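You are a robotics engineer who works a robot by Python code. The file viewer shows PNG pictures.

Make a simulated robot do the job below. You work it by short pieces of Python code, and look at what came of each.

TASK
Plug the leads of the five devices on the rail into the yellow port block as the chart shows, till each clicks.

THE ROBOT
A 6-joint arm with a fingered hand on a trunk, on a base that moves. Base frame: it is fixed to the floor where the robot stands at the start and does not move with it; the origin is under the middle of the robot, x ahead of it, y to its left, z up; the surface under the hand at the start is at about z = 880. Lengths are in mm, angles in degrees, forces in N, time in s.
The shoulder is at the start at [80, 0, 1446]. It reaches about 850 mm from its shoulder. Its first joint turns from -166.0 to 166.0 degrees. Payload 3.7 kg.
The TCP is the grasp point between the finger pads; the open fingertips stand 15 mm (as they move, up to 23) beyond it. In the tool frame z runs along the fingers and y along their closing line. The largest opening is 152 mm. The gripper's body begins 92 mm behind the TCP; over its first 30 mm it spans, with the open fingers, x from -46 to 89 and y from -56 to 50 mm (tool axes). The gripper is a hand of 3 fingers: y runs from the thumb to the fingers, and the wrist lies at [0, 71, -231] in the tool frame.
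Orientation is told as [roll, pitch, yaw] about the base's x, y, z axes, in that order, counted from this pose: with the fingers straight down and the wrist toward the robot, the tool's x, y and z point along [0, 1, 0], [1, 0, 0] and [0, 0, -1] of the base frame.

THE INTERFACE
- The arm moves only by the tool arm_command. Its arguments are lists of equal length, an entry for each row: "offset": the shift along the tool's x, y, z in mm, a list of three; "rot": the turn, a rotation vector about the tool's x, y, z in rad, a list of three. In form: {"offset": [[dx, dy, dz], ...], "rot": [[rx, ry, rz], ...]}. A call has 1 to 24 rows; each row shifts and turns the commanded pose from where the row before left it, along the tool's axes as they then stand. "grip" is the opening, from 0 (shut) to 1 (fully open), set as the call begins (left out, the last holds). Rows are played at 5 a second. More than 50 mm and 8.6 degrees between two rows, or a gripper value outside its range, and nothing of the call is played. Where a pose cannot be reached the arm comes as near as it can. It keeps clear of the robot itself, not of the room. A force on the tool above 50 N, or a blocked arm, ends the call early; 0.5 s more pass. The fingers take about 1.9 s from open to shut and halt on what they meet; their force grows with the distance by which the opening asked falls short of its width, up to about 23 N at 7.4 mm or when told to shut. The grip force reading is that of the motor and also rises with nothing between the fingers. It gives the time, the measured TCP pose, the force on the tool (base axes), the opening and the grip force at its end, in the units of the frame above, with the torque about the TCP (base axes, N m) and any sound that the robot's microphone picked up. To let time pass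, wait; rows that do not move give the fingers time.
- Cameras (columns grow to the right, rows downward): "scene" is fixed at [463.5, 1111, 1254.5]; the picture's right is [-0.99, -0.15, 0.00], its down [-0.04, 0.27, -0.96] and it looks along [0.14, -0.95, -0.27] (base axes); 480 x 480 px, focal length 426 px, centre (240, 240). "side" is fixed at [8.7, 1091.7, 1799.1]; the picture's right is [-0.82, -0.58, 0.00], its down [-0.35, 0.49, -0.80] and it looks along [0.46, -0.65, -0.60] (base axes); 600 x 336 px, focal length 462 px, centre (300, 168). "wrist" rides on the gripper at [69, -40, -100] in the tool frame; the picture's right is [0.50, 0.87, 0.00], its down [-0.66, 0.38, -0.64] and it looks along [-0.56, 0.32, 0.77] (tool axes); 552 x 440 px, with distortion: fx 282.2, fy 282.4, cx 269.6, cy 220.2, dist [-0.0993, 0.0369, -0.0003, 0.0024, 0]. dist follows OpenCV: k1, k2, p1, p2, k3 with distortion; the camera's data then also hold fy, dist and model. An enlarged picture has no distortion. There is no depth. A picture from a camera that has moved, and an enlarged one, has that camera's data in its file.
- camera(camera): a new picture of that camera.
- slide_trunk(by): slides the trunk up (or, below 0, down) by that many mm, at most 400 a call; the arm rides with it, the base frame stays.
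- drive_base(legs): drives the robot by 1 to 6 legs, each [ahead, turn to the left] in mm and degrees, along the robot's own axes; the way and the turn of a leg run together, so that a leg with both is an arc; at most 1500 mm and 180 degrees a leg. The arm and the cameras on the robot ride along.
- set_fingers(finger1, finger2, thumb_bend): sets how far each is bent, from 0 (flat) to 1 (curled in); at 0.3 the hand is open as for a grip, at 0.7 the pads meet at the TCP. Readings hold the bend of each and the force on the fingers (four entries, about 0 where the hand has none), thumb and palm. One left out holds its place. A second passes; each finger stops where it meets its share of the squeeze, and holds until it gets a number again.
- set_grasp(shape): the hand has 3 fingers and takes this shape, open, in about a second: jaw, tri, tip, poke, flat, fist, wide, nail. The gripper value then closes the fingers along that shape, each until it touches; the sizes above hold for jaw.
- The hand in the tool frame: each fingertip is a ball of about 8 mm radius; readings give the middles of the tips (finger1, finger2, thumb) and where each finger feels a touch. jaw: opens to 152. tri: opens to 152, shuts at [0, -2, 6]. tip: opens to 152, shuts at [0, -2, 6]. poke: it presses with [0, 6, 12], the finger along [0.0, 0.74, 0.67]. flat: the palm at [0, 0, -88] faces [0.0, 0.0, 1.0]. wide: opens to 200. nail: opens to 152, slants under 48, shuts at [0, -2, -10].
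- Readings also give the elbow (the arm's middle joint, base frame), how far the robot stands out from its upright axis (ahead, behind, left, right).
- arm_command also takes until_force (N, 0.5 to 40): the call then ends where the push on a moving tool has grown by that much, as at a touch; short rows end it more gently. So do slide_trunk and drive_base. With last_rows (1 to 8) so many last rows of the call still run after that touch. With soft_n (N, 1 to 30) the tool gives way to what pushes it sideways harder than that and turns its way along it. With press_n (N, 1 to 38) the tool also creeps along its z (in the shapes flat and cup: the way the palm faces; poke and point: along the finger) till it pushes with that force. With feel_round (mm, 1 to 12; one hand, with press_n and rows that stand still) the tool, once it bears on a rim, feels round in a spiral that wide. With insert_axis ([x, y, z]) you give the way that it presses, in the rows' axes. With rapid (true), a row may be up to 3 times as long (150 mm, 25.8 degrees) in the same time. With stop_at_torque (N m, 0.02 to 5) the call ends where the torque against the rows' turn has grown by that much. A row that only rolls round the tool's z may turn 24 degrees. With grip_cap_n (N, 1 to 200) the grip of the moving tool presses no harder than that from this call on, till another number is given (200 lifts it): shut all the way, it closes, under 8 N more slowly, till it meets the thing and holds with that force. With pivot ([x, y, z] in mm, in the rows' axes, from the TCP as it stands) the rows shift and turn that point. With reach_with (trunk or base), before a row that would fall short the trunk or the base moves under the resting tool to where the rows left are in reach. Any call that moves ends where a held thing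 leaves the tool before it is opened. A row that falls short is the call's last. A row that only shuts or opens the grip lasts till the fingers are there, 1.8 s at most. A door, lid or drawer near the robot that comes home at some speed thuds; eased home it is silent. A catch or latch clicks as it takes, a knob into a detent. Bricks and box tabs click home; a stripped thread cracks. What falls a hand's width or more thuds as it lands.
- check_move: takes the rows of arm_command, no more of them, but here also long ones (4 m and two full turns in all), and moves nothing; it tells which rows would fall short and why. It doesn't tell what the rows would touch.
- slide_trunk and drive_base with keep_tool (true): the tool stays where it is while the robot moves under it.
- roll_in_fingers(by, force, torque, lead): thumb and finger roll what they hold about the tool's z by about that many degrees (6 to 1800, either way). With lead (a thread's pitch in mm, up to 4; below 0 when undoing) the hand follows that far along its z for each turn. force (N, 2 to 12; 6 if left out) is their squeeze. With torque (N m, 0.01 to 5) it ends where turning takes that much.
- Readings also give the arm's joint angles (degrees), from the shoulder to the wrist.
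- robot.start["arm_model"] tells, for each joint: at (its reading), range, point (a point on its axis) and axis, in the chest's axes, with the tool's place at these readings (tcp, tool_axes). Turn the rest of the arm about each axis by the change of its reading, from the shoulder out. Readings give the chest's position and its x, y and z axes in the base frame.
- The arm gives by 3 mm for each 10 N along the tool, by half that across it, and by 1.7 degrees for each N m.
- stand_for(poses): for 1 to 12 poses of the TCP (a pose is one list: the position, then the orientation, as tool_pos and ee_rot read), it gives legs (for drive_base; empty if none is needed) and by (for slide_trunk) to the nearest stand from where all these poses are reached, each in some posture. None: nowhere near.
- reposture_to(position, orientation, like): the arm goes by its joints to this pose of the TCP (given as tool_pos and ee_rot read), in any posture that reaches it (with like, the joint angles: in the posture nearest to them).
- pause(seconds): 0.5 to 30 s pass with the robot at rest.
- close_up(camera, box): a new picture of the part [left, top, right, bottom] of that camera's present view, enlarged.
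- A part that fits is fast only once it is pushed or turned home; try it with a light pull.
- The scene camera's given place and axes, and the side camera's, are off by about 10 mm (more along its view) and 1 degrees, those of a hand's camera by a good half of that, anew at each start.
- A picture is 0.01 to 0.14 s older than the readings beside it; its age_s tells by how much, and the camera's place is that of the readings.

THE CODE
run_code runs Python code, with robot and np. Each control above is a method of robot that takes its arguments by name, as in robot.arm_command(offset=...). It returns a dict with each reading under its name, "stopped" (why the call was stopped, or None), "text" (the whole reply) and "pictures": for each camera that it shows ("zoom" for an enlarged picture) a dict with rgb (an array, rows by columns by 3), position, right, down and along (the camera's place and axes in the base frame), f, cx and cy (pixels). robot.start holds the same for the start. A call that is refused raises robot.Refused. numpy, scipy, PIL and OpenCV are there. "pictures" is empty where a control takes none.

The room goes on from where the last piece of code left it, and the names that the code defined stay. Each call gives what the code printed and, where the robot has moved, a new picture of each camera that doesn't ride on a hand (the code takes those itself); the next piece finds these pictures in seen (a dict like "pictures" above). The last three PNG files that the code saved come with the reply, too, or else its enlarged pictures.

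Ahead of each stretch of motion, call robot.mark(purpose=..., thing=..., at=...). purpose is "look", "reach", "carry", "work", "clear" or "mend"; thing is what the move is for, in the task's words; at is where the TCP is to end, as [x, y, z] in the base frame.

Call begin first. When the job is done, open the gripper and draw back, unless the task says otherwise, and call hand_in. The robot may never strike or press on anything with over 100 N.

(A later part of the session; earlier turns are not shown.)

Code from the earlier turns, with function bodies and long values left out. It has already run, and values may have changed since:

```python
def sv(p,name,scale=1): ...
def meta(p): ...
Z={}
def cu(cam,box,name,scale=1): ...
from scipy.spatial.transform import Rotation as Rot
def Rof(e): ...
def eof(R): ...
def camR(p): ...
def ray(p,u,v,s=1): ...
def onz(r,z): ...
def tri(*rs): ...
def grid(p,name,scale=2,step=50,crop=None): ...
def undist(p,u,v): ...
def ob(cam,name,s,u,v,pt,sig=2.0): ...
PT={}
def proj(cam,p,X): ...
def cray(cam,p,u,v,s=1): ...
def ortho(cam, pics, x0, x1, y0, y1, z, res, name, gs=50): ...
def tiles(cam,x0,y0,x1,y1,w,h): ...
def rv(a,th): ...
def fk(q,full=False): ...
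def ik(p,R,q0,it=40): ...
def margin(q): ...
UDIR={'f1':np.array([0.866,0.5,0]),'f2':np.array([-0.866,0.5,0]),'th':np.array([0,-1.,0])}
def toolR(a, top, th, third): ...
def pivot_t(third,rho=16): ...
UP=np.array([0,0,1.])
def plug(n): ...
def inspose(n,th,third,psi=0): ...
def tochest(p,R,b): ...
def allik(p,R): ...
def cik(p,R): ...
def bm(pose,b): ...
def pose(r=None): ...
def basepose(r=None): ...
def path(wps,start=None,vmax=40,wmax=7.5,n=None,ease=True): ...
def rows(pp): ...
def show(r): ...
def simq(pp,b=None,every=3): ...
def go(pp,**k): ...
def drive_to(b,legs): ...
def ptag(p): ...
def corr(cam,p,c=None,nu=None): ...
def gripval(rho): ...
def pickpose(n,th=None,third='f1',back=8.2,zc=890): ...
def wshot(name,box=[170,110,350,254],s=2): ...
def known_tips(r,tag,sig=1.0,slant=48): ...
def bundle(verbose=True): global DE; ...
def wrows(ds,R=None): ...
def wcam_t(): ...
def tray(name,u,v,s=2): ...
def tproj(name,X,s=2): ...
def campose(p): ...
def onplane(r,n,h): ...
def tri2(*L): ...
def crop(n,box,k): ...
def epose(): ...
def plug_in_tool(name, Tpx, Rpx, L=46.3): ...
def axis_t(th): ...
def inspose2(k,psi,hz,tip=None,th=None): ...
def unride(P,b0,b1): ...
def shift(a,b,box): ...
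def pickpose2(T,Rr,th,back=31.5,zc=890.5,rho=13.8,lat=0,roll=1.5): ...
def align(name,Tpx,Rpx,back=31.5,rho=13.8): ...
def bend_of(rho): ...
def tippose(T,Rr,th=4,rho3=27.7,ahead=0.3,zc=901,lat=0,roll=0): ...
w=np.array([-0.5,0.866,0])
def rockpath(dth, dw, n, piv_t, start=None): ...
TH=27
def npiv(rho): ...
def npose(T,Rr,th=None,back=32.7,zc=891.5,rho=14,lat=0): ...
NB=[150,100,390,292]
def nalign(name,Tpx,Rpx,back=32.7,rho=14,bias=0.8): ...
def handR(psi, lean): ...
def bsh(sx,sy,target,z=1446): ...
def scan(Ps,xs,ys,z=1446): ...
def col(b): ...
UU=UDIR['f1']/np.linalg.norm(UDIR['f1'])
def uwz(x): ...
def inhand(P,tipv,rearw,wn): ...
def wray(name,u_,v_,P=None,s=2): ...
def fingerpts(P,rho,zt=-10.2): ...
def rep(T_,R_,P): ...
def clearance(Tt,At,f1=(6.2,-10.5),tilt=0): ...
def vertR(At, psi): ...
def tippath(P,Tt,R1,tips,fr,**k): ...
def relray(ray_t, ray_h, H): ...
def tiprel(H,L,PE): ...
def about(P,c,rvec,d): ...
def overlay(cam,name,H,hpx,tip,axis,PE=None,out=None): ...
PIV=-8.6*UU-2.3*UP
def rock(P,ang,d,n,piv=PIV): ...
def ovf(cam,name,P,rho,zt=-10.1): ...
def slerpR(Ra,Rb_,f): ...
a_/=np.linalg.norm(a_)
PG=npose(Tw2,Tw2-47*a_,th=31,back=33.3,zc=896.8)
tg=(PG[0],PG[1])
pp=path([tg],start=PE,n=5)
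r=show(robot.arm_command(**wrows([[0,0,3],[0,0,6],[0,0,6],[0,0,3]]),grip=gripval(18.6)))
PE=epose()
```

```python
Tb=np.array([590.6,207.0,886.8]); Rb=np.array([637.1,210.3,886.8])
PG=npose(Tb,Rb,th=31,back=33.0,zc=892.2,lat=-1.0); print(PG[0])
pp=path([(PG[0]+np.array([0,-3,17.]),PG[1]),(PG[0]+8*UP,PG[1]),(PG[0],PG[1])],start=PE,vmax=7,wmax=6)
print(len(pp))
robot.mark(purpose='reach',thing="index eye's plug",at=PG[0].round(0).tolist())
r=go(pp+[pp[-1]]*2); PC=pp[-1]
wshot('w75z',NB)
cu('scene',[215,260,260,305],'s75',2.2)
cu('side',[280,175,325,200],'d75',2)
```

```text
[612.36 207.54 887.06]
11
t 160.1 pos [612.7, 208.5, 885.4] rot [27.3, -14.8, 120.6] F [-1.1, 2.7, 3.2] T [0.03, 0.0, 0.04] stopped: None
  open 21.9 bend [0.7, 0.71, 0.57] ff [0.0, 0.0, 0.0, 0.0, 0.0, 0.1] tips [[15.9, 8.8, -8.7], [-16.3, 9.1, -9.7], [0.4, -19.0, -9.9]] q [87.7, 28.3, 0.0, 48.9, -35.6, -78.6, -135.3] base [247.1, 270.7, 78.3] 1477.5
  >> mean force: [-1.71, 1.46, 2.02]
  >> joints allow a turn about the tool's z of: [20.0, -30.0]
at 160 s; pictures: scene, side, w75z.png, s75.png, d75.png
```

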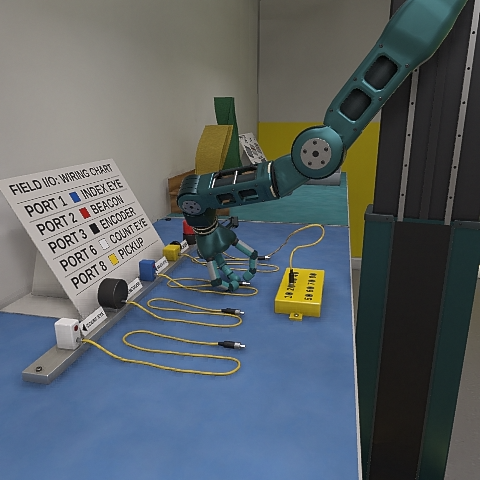

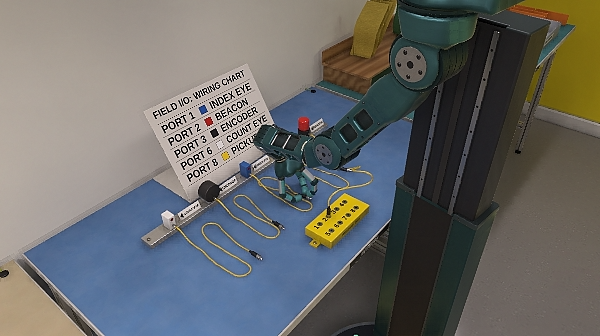

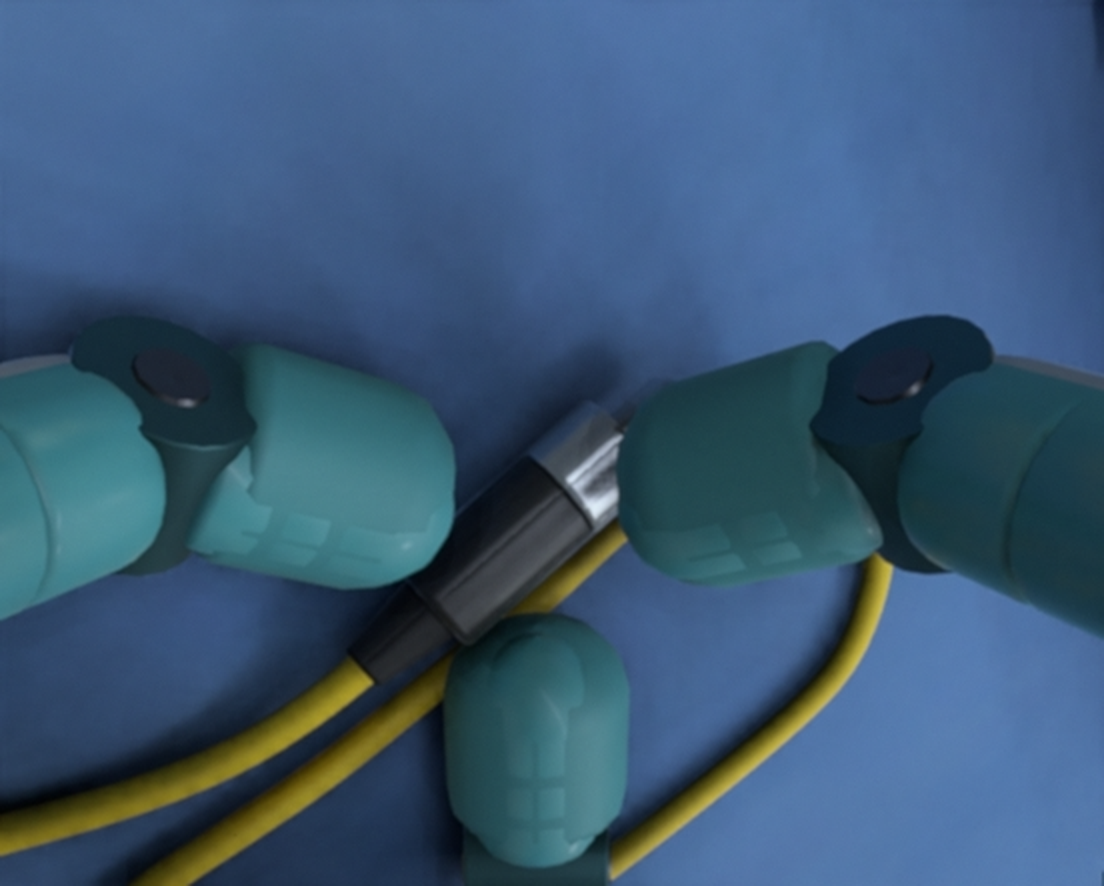

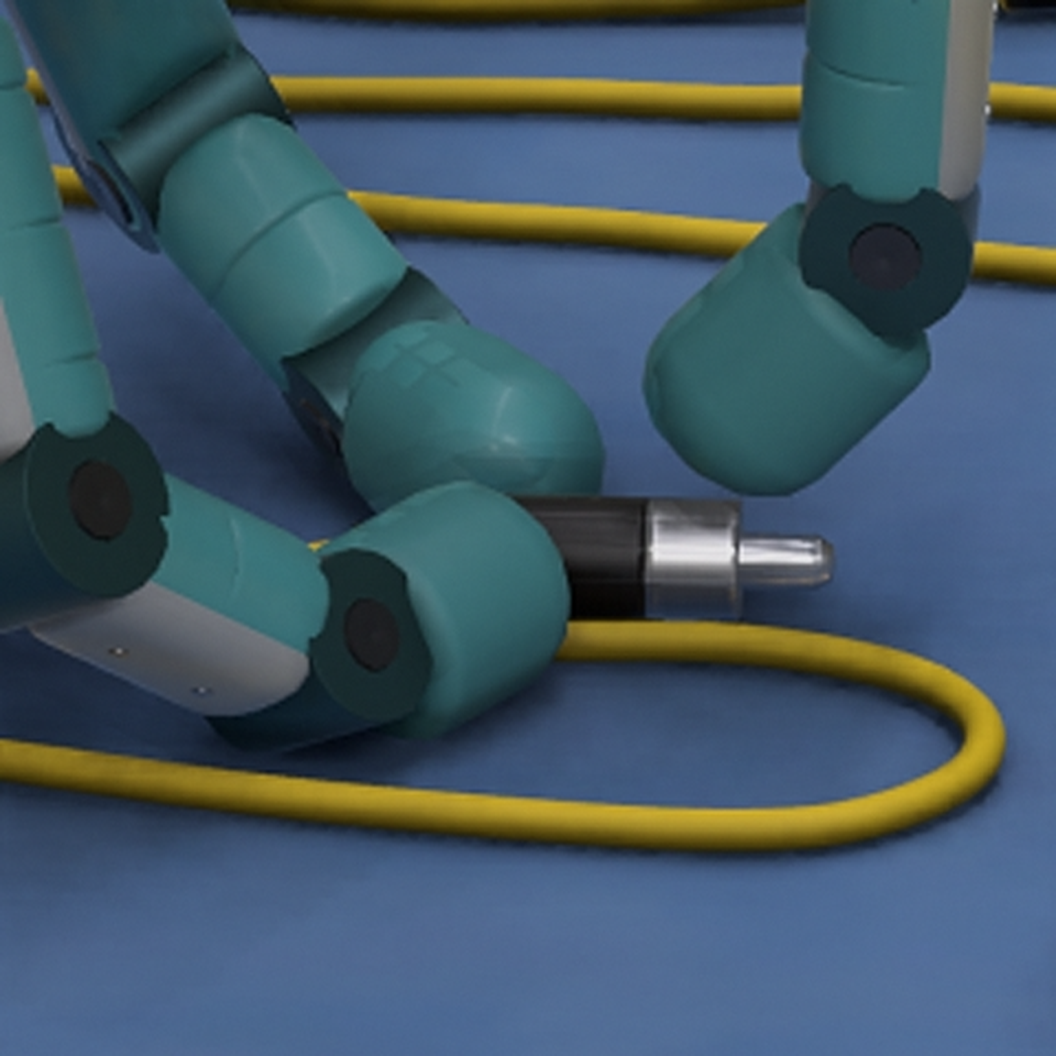

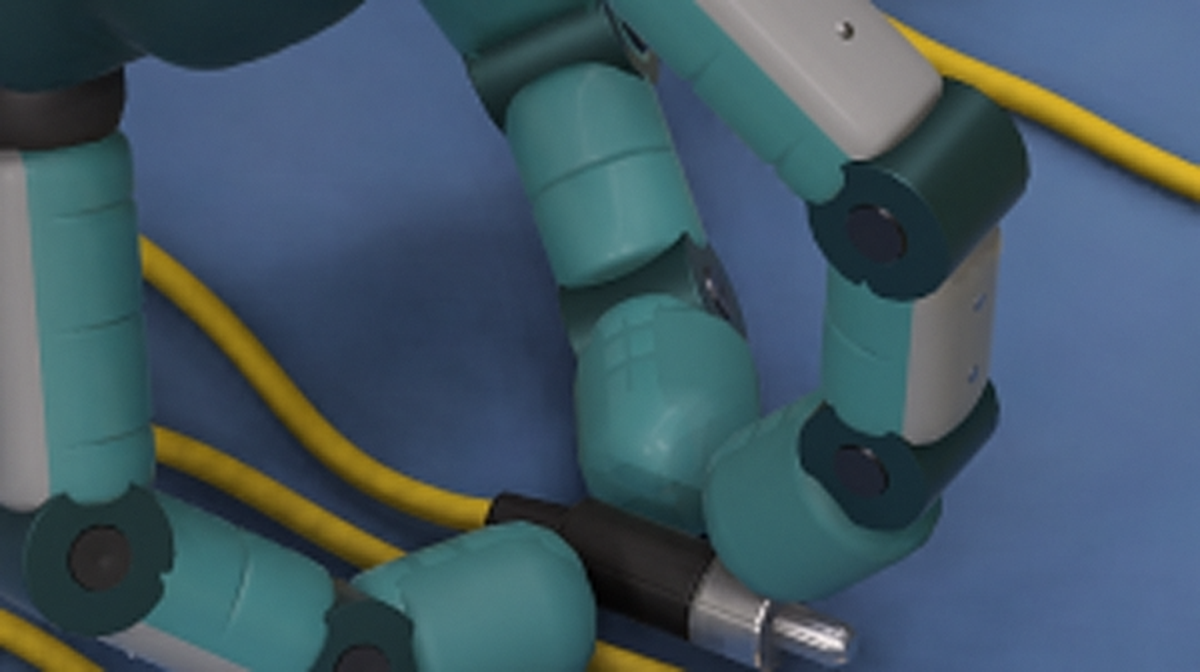

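```python
print(UU,w,PIV,UDIR,TH)
wshot('w80z')
```

```text
[0.87 0.5  0.  ] [-0.5   0.87  0.  ] [-7.45 -4.3  -2.3 ] {'f1': array([0.87, 0.5 , 0.  ]), 'f2': array([-0.87,  0.5 ,  0.  ]), 'th': array([ 0., -1.,  0.])} 27
at 160 s; pictures: w80z.png
```

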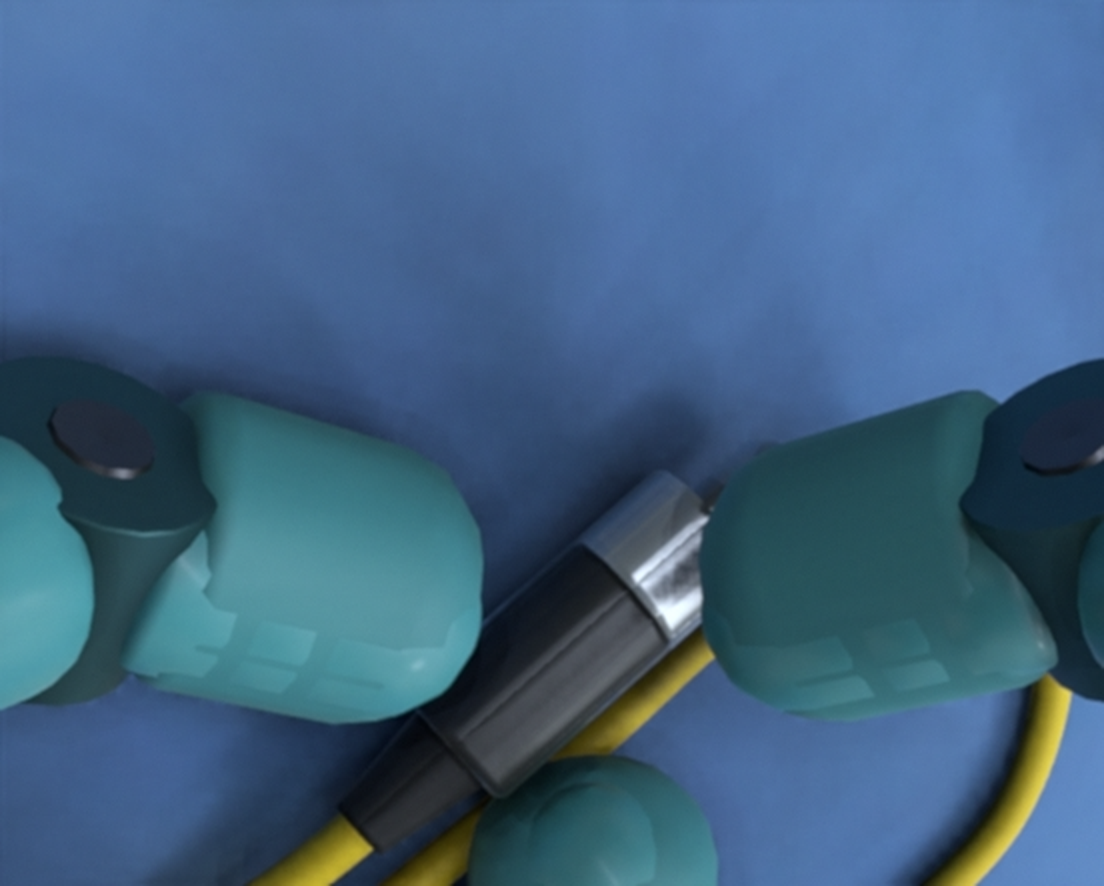

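```python
robot.mark(purpose='reach',thing="index eye's plug",at=[612.5,208,886])
P=PC
r=show(robot.arm_command(**wrows([[0,0,-0.4],[0,0,-0.4],[0,0,0],[0,0,0],[0,0,0],[0,0,0]],P[1]),grip=0,grip_cap_n=10))
PC=(P[0]+np.array([0,0,-0.8]),P[1])
wshot('w81z',NB)
```

```text
t 162.0 pos [612.8, 208.5, 887.6] rot [27.2, -14.7, 120.5] F [-0.7, 3.7, 5.2] T [0.04, -0.01, 0.02] stopped: None
  open 8.6 bend [0.75, 0.71, 0.6] ff [9.9, 8.5, 0.0, 0.0, 8.4, 0.0] tips [[8.2, 4.2, -10.9], [-13.5, 7.8, -9.7], [-0.1, -13.2, -10.4]] q [87.7, 28.4, 0.0, 48.9, -35.5, -78.5, -135.3] base [247.1, 270.7, 78.3] 1477.5
  >> mean force: [-0.97, 3.25, 5.04]
  >> touch: [[2.5, 3.1, -3.7], [-11.4, 1.1, -1.6], [-5.2, -6.8, -2.1]]
  >> joints allow a turn about the tool's z of: [20.0, -30.0]
at 162 s; pictures: scene, side, w81z.png
```

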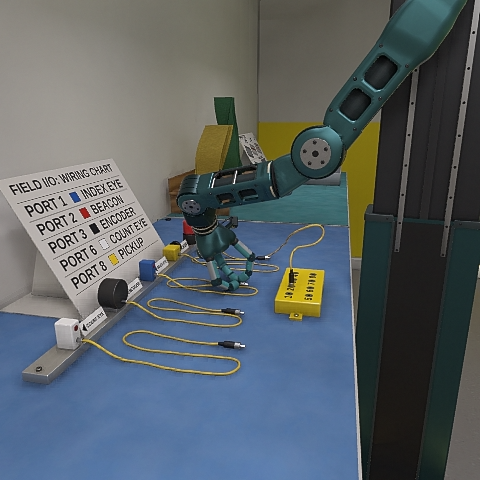

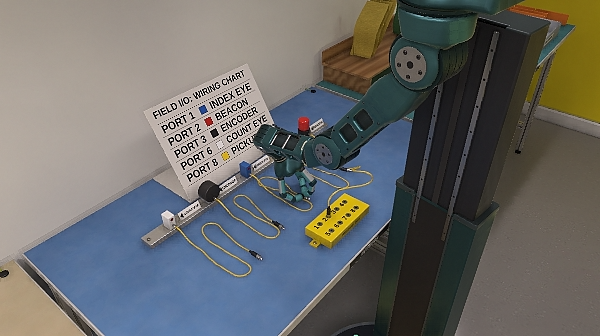

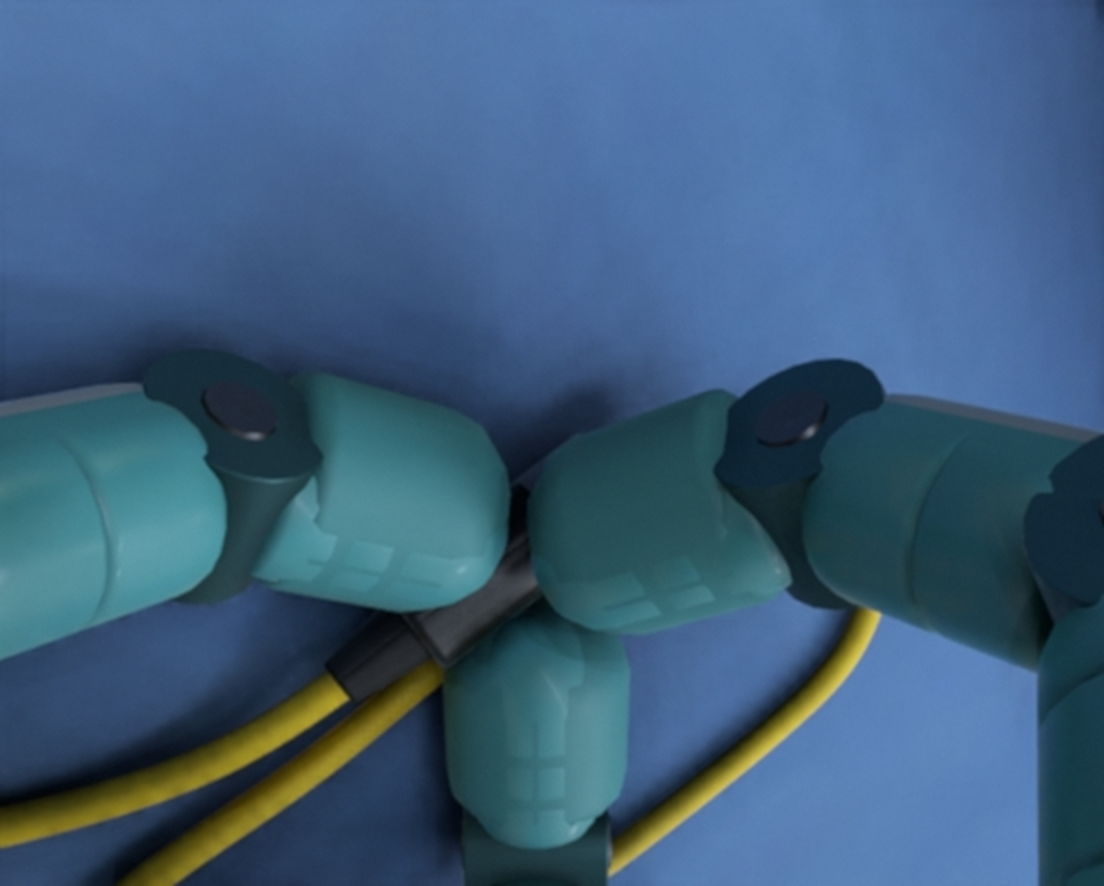

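```python
robot.mark(purpose='carry',thing="index eye's plug",at=[610,208,915])
ds=[[0,0,1.5],[0,0,2],[0,0,3],[-0.5,0,4],[-0.5,0,5],[-0.5,0,5],[-0.5,0,5],[0,0,3],[0,0,0],[0,0,0]]
r=show(robot.arm_command(**wrows(ds,PC[1])))
PC=(PC[0]+np.sum(ds,0),PC[1])
wshot('w82z',NB)
PE=epose(); print(PE[0])
sc=robot.camera(camera='scene')['pictures']['scene']; sd=robot.camera(camera='side')['pictures']['side']
a=proj('scene',sc,PE[0]); b=proj('side',sd,PE[0]); print(a,b)
a=np.round(a).astype(int); b=np.round(b).astype(int)
cu('scene',[int(a[0]-25),int(a[1]-25),int(a[0]+25),int(a[1]+25)],'s82',2.2); cu('side',[int(b[0]-25),int(b[1]-14),int(b[0]+25),int(b[1]+14)],'d82',2)
```

```text
t 164.1 pos [610.8, 206.9, 911.6] rot [27.5, -14.8, 120.4] F [-0.3, -0.2, 0.4] T [-0.01, 0.02, 0.01] stopped: None
  open 5.8 bend [0.77, 0.71, 0.6] ff [3.0, 7.7, 0.0, 0.0, 7.3, 0.1] tips [[4.2, 1.5, -12.7], [-14.1, 7.6, -8.5], [-0.3, -12.7, -8.9]] q [87.8, 25.9, 0.0, 59.1, -35.0, -85.0, -139.9] base [247.1, 270.7, 78.3] 1477.5
  >> mean force: [0.03, -0.5, -0.12]
  >> touch: [[-2.0, -1.3, -7.2], [-11.5, 1.0, -1.6], [-4.1, -7.6, -2.2]]
  >> joints allow a turn about the tool's z of: [40.0, -30.0]
[611.11 207.24 913.11]
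[241.54 272.93] [306.12 190.14]
at 164 s; pictures: scene, side, w82z.png, s82.png, d82.png
```

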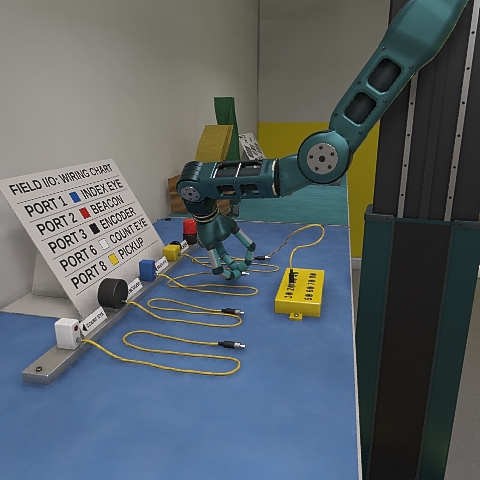

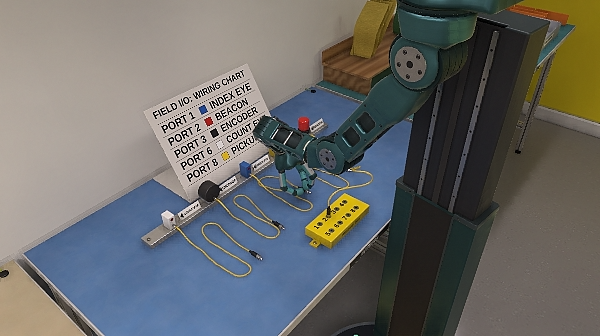

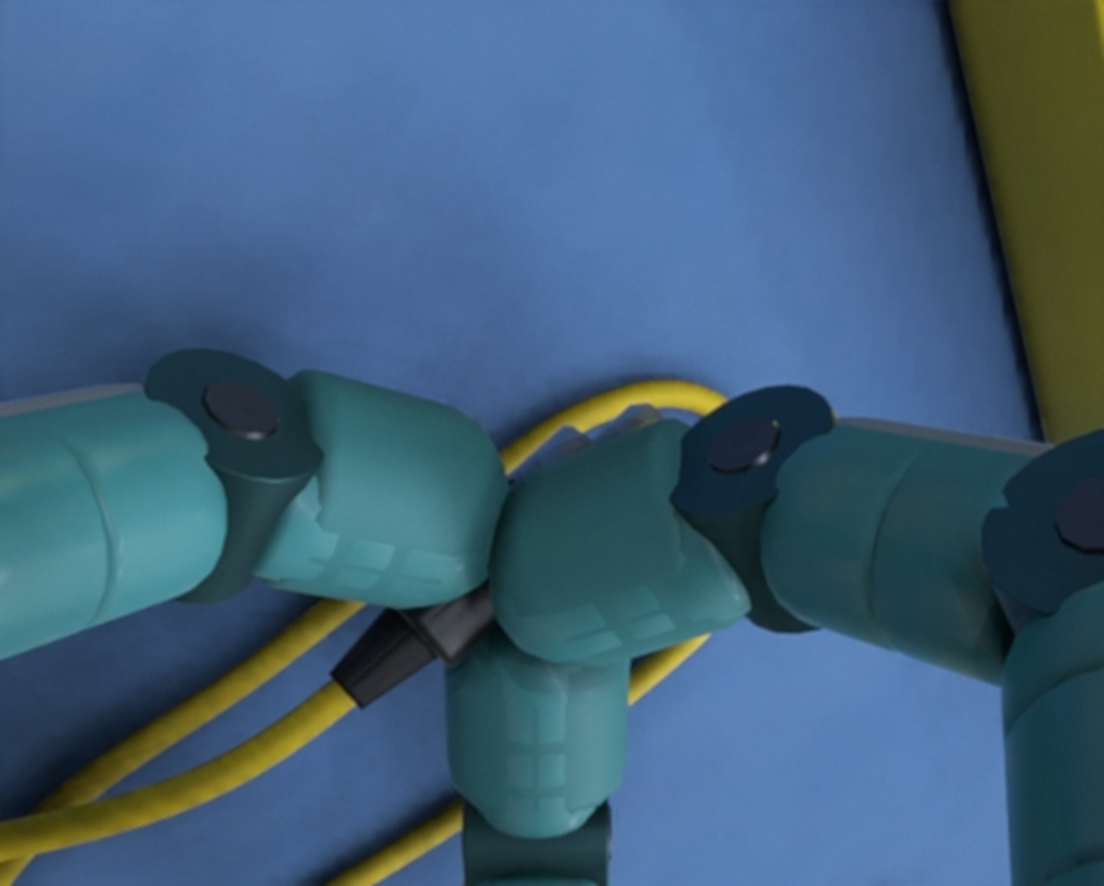

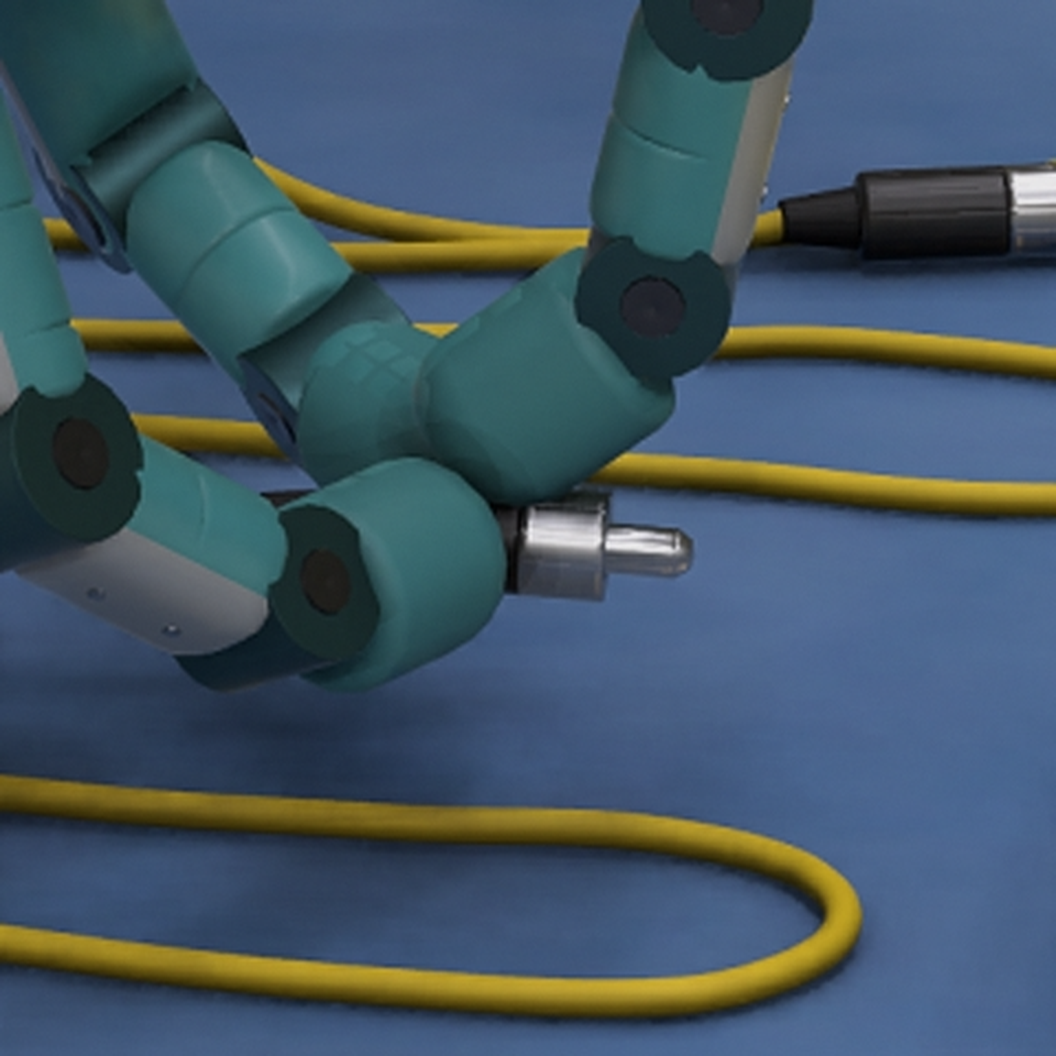

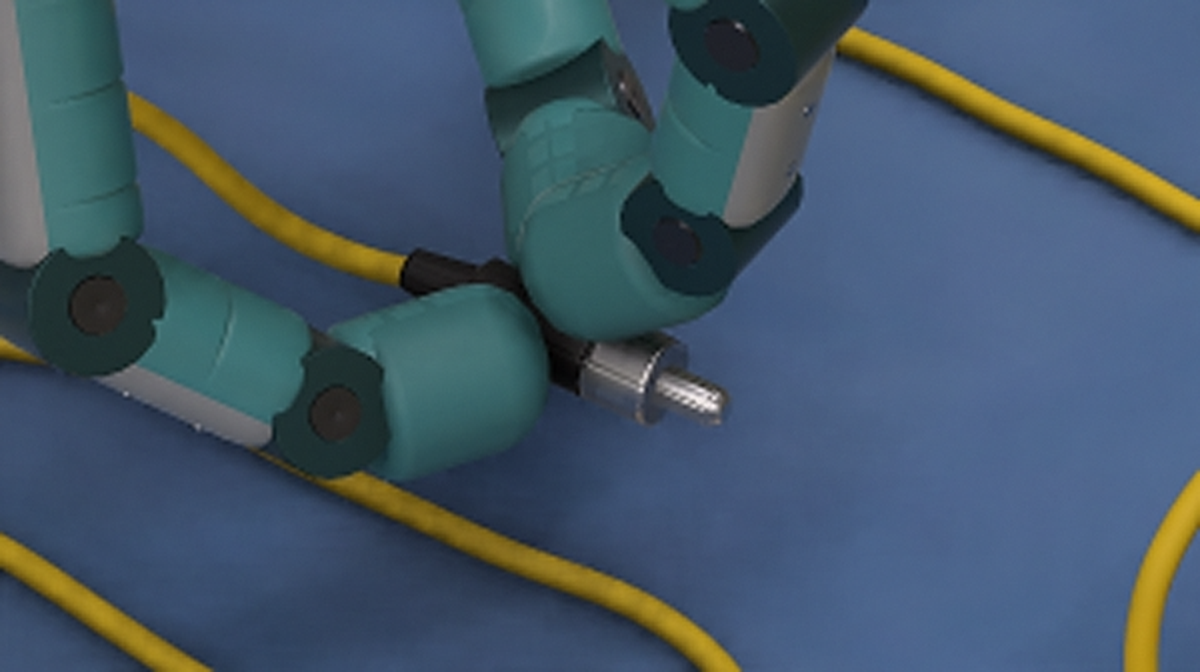

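```python
T_,res=tri2(('scene','s82',692,551,2.2),('side','d82',726,407,2)); print(T_,res)
R_,res=tri(cray('side',Z['d82'],404,270,2),wray('w82z',346,692,PE)); print(R_,res)
S_,res=tri2(('scene','s82',520,549,2.2),('side','d82',588,368,2)); print(S_,res)
Tt,At=rep(T_,R_,PE); print(clearance(Tt,At))
rep(T_,S_,PE)
```

```text
[592.23 207.57 911.47] [np.float64(0.005984921350422919), np.float64(0.0059849213501479105)]
[639.8  209.54 912.19] [np.float64(0.17264098137515355), np.float64(0.17264098137520223)]
[610.1  212.05 912.32] [np.float64(0.10202599983902615), np.float64(0.10202599983909828)]
tip [15.3  1.7 11.1] rear [-25.2   0.3 -14. ] len 47.6 theta 32 side 2 tip past ball line 29.1 ball above axis 5.0
[np.float64(-5.8), np.float64(-0.8), np.float64(-11.6), np.float64(11.3)]
tip [15.3  1.7 11.1] rear [0.2 4.9 1. ] len 18.4 theta 34 side -10 tip past ball line 28.5 ball above axis 4.0
at 164 s; pictures: none, as the robot has not moved
```

```python
r=show(robot.set_fingers(finger1=0.68))
wshot('w83z',NB)
PE=epose(); print(PE[0])
cu('scene',[int(a[0]-25),int(a[1]-25),int(a[0]+25),int(a[1]+25)],'s83',2.2); cu('side',[int(b[0]-25),int(b[1]-14),int(b[0]+25),int(b[1]+14)],'d83',2)
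```

```text
t 165.0 pos [611.1, 206.9, 911.7] rot [27.5, -14.8, 120.4] F [-0.7, -0.2, -1.0] T [0.0, 0.0, -0.01] stopped: None
  open 4.4 bend [0.74, 0.71, 0.6] ff [2.4, 7.3, 0.0, 0.0, 6.7, 0.0] tips [[7.8, 4.7, -7.1], [-14.1, 7.6, -8.5], [-0.3, -12.7, -8.9]] q [87.7, 26.0, 0.0, 59.1, -35.0, -85.0, -139.9] base [247.1, 270.7, 78.3] 1477.5
  >> mean force: [0.0, -0.03, 0.06]
  >> touch: [[3.1, 2.6, -1.2], [-11.8, 1.6, -1.3], [-4.9, -8.2, -1.8]]
[611.41 207.23 913.15]
at 165 s; pictures: scene, side, w83z.png, s83.png, d83.png
```

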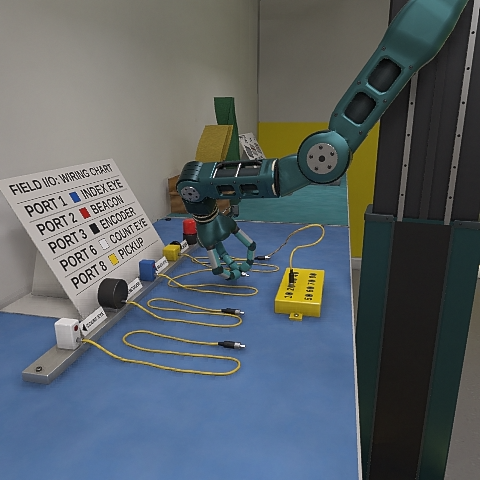

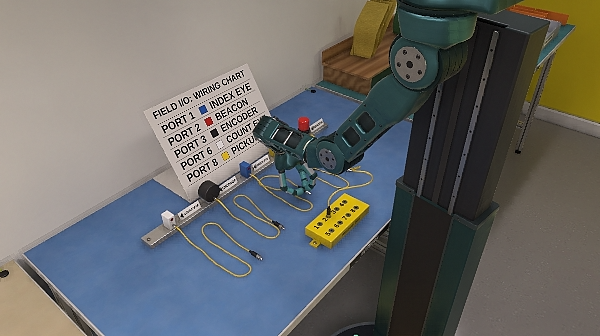

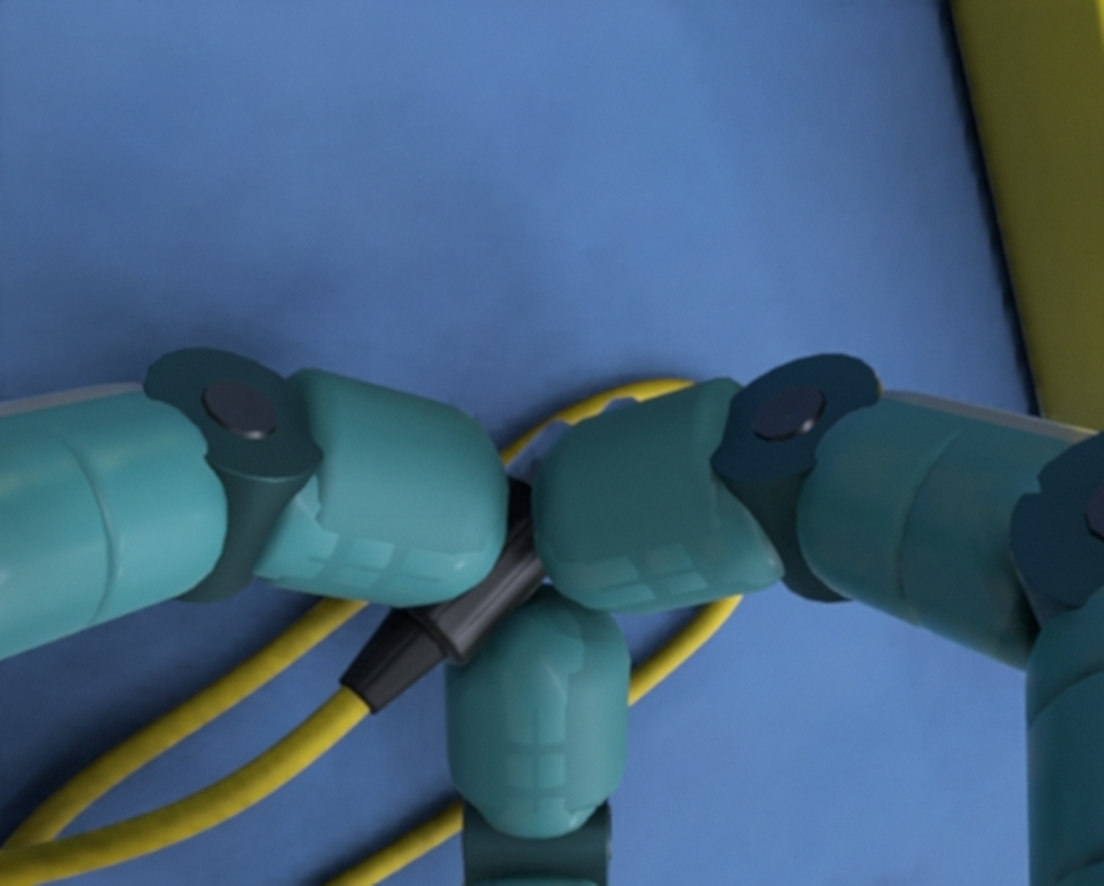

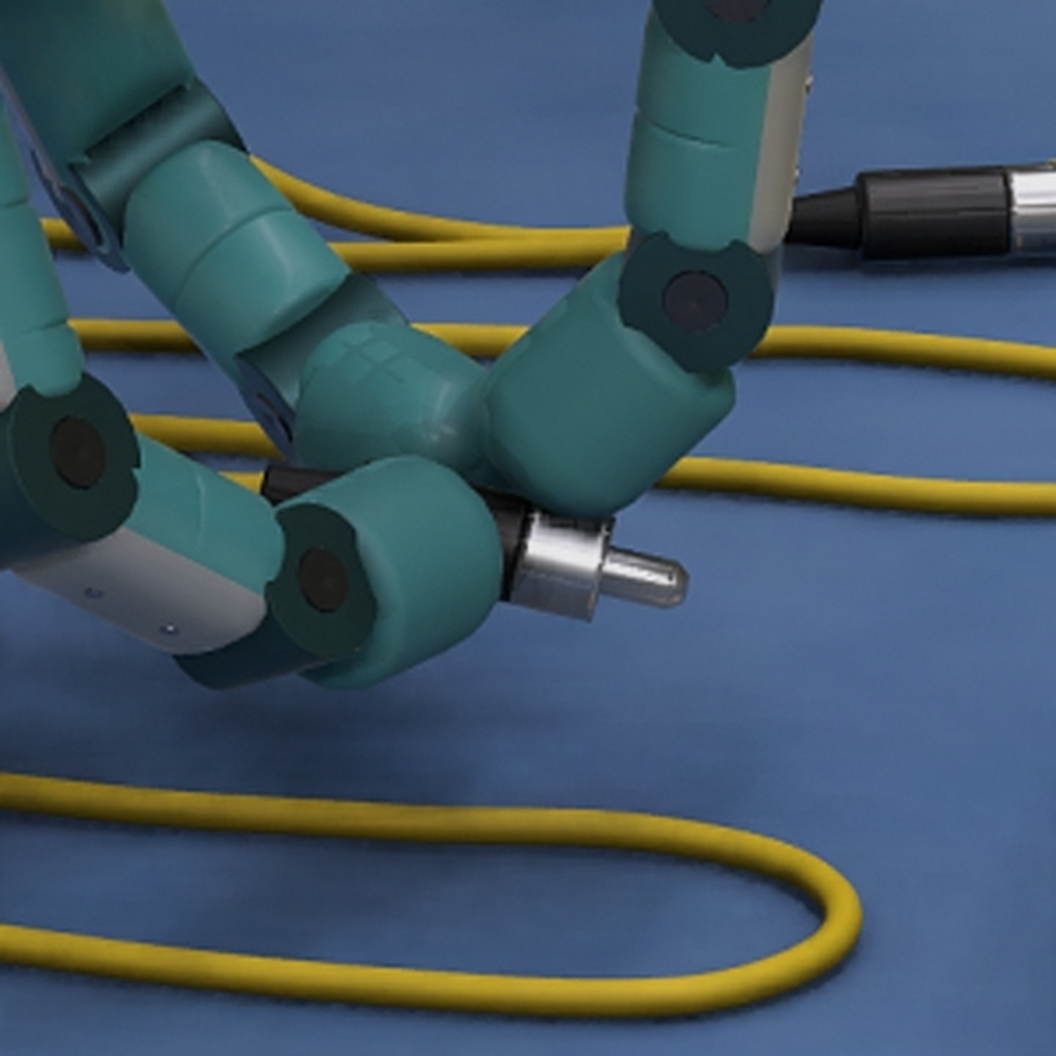

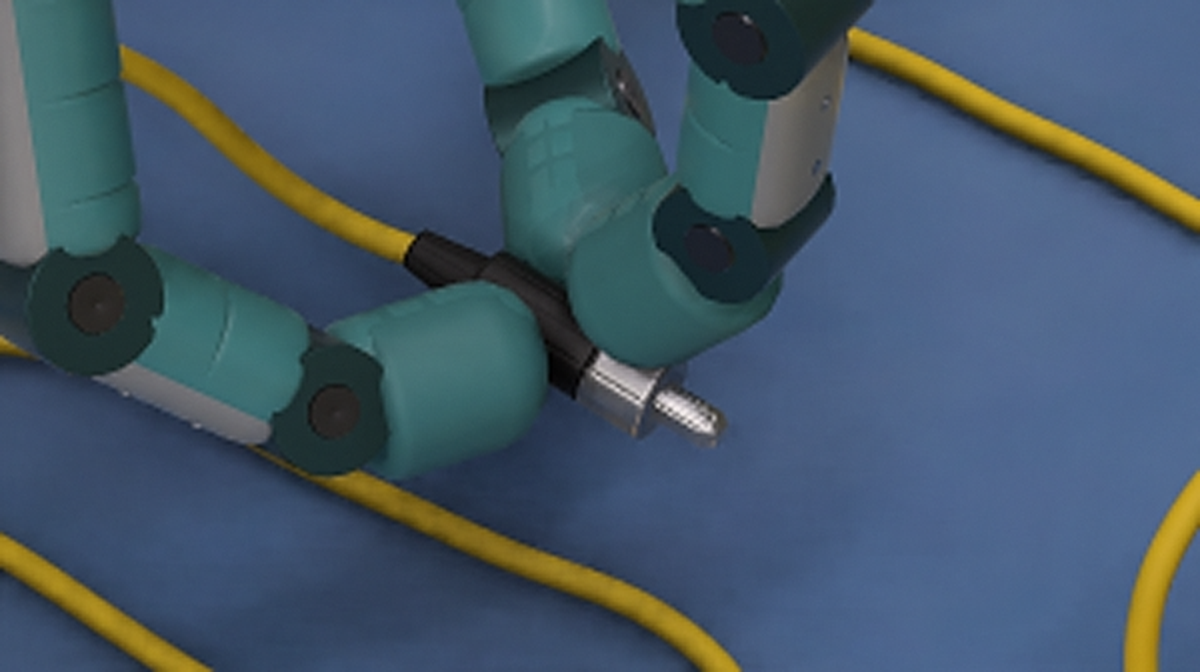

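```python
T_,res=tri2(('scene','s83',686,585,2.2),('side','d83',721,429,2)); print(T_,res)
R_,res=tri(cray('side',Z['d83'],413,250,2),wray('w83z',356,697,PE),cray('scene',Z['s83'],266,484,2.2)); print(R_,res)
Tt,At=rep(T_,R_,PE); print(clearance(Tt,At,f1=(9.1,-7.1)))
```

```text
[592.89 207.58 907.56] [np.float64(0.02342735065688992), np.float64(0.02342735065668201)]
[638.91 208.47 916.14] [np.float64(0.7936784173530106), np.float64(0.4932956249511599), np.float64(0.8910920739758835)]
tip [13.   1.7 14.3] rear [-22.1  -0.7 -16.7] len 46.8 theta 41 side 3 tip past ball line 29.9 ball above axis 4.0
[np.float64(-2.7), np.float64(-0.4), np.float64(-1.3), np.float64(8.2)]
at 165 s; pictures: none, as the robot has not moved
```

```python
b0=basepose(); H=PT['P1']
def leanR(At,psi,lam):
    R=vertR(At,psi); ax=R@w; ax[2]=0; ax/=np.linalg.norm(ax)
    Ra=Rot.from_rotvec(ax*np.radians(lam)).as_matrix()@R; Rb_=Rot.from_rotvec(-ax*np.radians(lam)).as_matrix()@R
    return Ra if Ra[2,2]<Rb_[2,2] else Rb_
for psi in (-12,0,10,18,26,35):
    R1=leanR(At,psi,12); p1=H+[0,0,5]-R1@Tt
    m1,q1=bm((p1,R1),b0); m2,q2=bm((H+[0,0,20],handR(psi,0)),b0)
    print(psi,np.degrees(np.arccos(-R1[2,2])).round(),round(m1),None if q1 is None else np.round(q1),round(m2),None if q2 is None else np.round(q2))
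cu('scene',[230,210,350,330],'s84',2.2); cu('side',[270,150,390,250],'d84',2)
```

```text
-12 37.0 31 [ 45. -30. 113. -67. -84. -52.] 23 [  72.  -14.  116.  -39.  -92. -107.]
0 37.0 31 [ 57. -35. 115. -69. -62. -58.] 29 [  74.  -16.  118.  -36.  -84. -117.]
10 37.0 28 [ 77. -38. 115. -66. -33. -71.] 27 [  76.  -18.  120.  -32.  -77. -127.]
18 37.0 28 [  98.  -38.  115.  -18.  -11. -129.] 27 [  78.  -19.  120.  -27.  -72. -136.]
26 37.0 24 [116. -36. 115.  57. -24. 148.] 26 [  80.  -20.  121.  -22.  -67. -146.]
35 37.0 33 [128. -33. 114.  66. -44. 134.] 14 [  83.  -21.  122.  -14.  -63. -158.]
at 165 s; pictures: s84.png, d84.png
```

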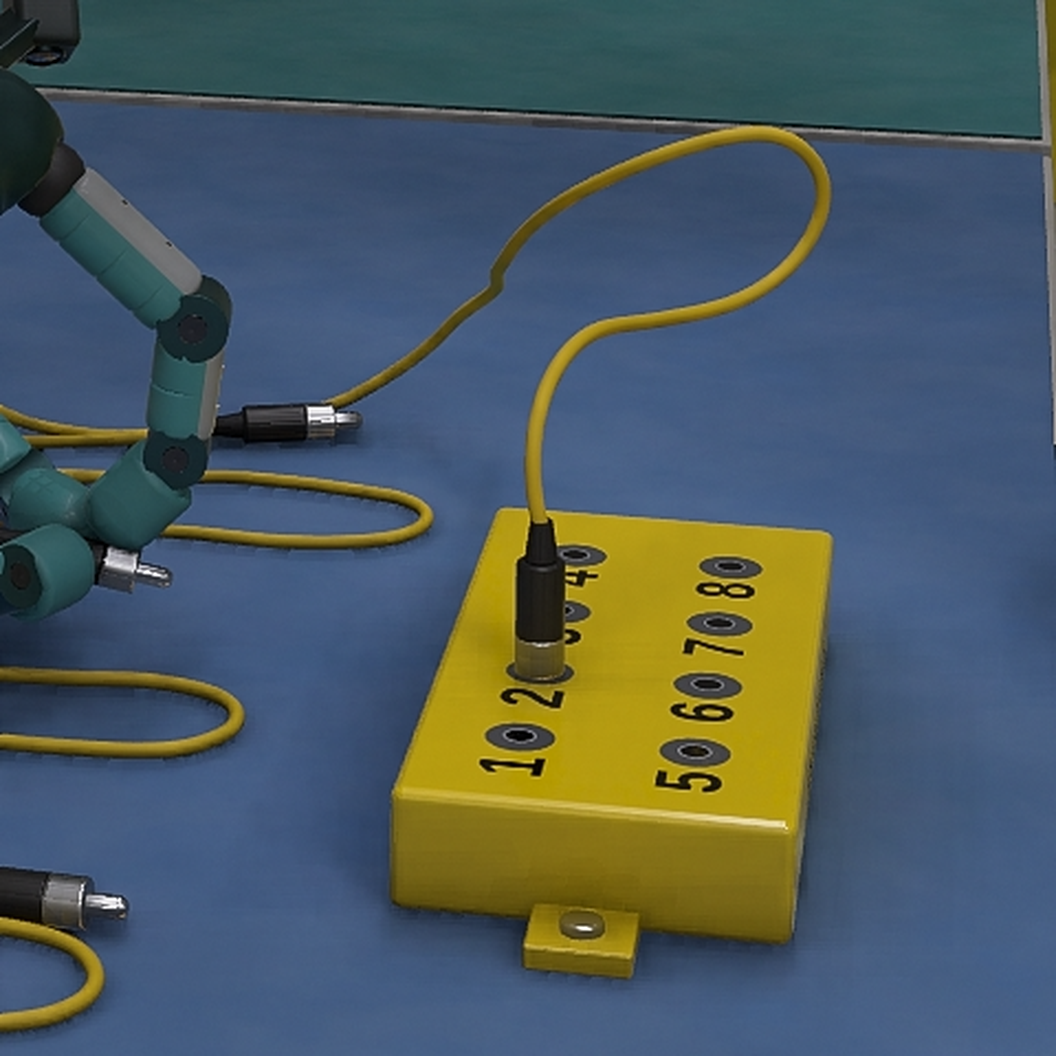

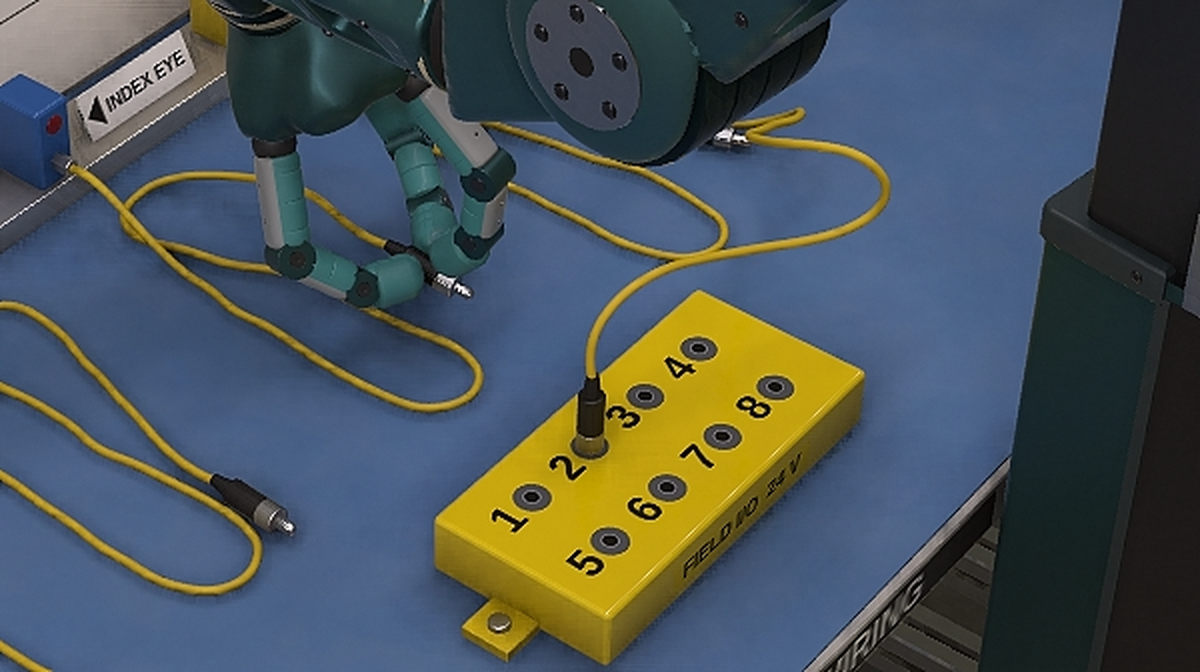

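```python
R1=leanR(At,10,11)
P0=(PC[0],PC[1])
t0=P0[0]+P0[1]@Tt
pp=tippath(P0,Tt,R1,[t0+[-12,40,24],[545,303,942],[512,307,928],H+[0,0,7]],[0.28,0.72,0.96,1],vmax=16,wmax=4.5)
print(len(pp),simq(pp))
if len(pp)<=24:
    robot.mark(purpose='carry',thing="index eye's plug to port 1",at=pp[-1][0].round().tolist())
    pp=pp+[pp[-1]]
    r=go(pp); PC=pp[-1]
    PE=epose(); print(PE[0],PC[0])
    a=np.round(proj('scene',sc,H)).astype(int); b=np.round(proj('side',sd,H)).astype(int); print(a,b)
    SB=[int(a[0]-17),int(a[1]-26),int(a[0]+15),int(a[1]+6)]; DB=[int(b[0]-20),int(b[1]-17),int(b[0]+20),int(b[1]+5)]
    wshot('w85z',NB); cu('scene',SB,'s85',2.2); cu('side',DB,'d85',2)
```

```text
0 [610.36 207.54 914.76] 30 [  88   26   60  -35  -85 -140]
    3 [604.9  225.84 930.57] 27 [  86   17   79  -33  -88 -141]
    6 [594.7  249.38 945.17] 28 [  84    7   98  -31  -87 -138]
    9 [581.07 275.23 953.47] 34 [  81   -3  111  -31  -81 -131]
    12 [563.69 297.2  958.8 ] 27 [  77  -14  120  -34  -71 -121]
    15 [542.1  304.62 958.01] 24 [  75  -26  123  -41  -55 -105]
    18 [513.55 306.51 946.64] 29 [ 74 -36 118 -60 -39 -79]
    20 [500.71 302.34 936.71] 28 [ 77 -38 115 -68 -33 -69]
21 24.28445076148533
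t 169.6 pos [502.1, 303.7, 935.1] rot [-32.2, 20.3, 122.6] F [0.0, -0.3, -1.0] T [-0.01, -0.01, -0.01] stopped: None
  open 3.5 bend [0.74, 0.71, 0.6] ff [1.8, 7.2, 0.1, 0.1, 7.0, 0.1] tips [[8.1, 3.9, -8.0], [-12.7, 7.9, -8.0], [-0.3, -12.7, -8.9]] q [76.9, -38.0, 0.0, 114.9, -68.2, -32.4, -68.7] base [247.1, 270.7, 78.3] 1477.5
  >> touch: [[2.9, 3.2, 0.4], [-11.6, 0.5, -2.5], [-5.1, -7.6, -2.3]]
  >> joints allow a turn about the tool's z of: [360.0, -50.0]
[501.7  303.34 936.09] [500.71 302.34 936.71]
[289 294] [320 224]
at 170 s; pictures: scene, side, w85z.png, s85.png, d85.png
```

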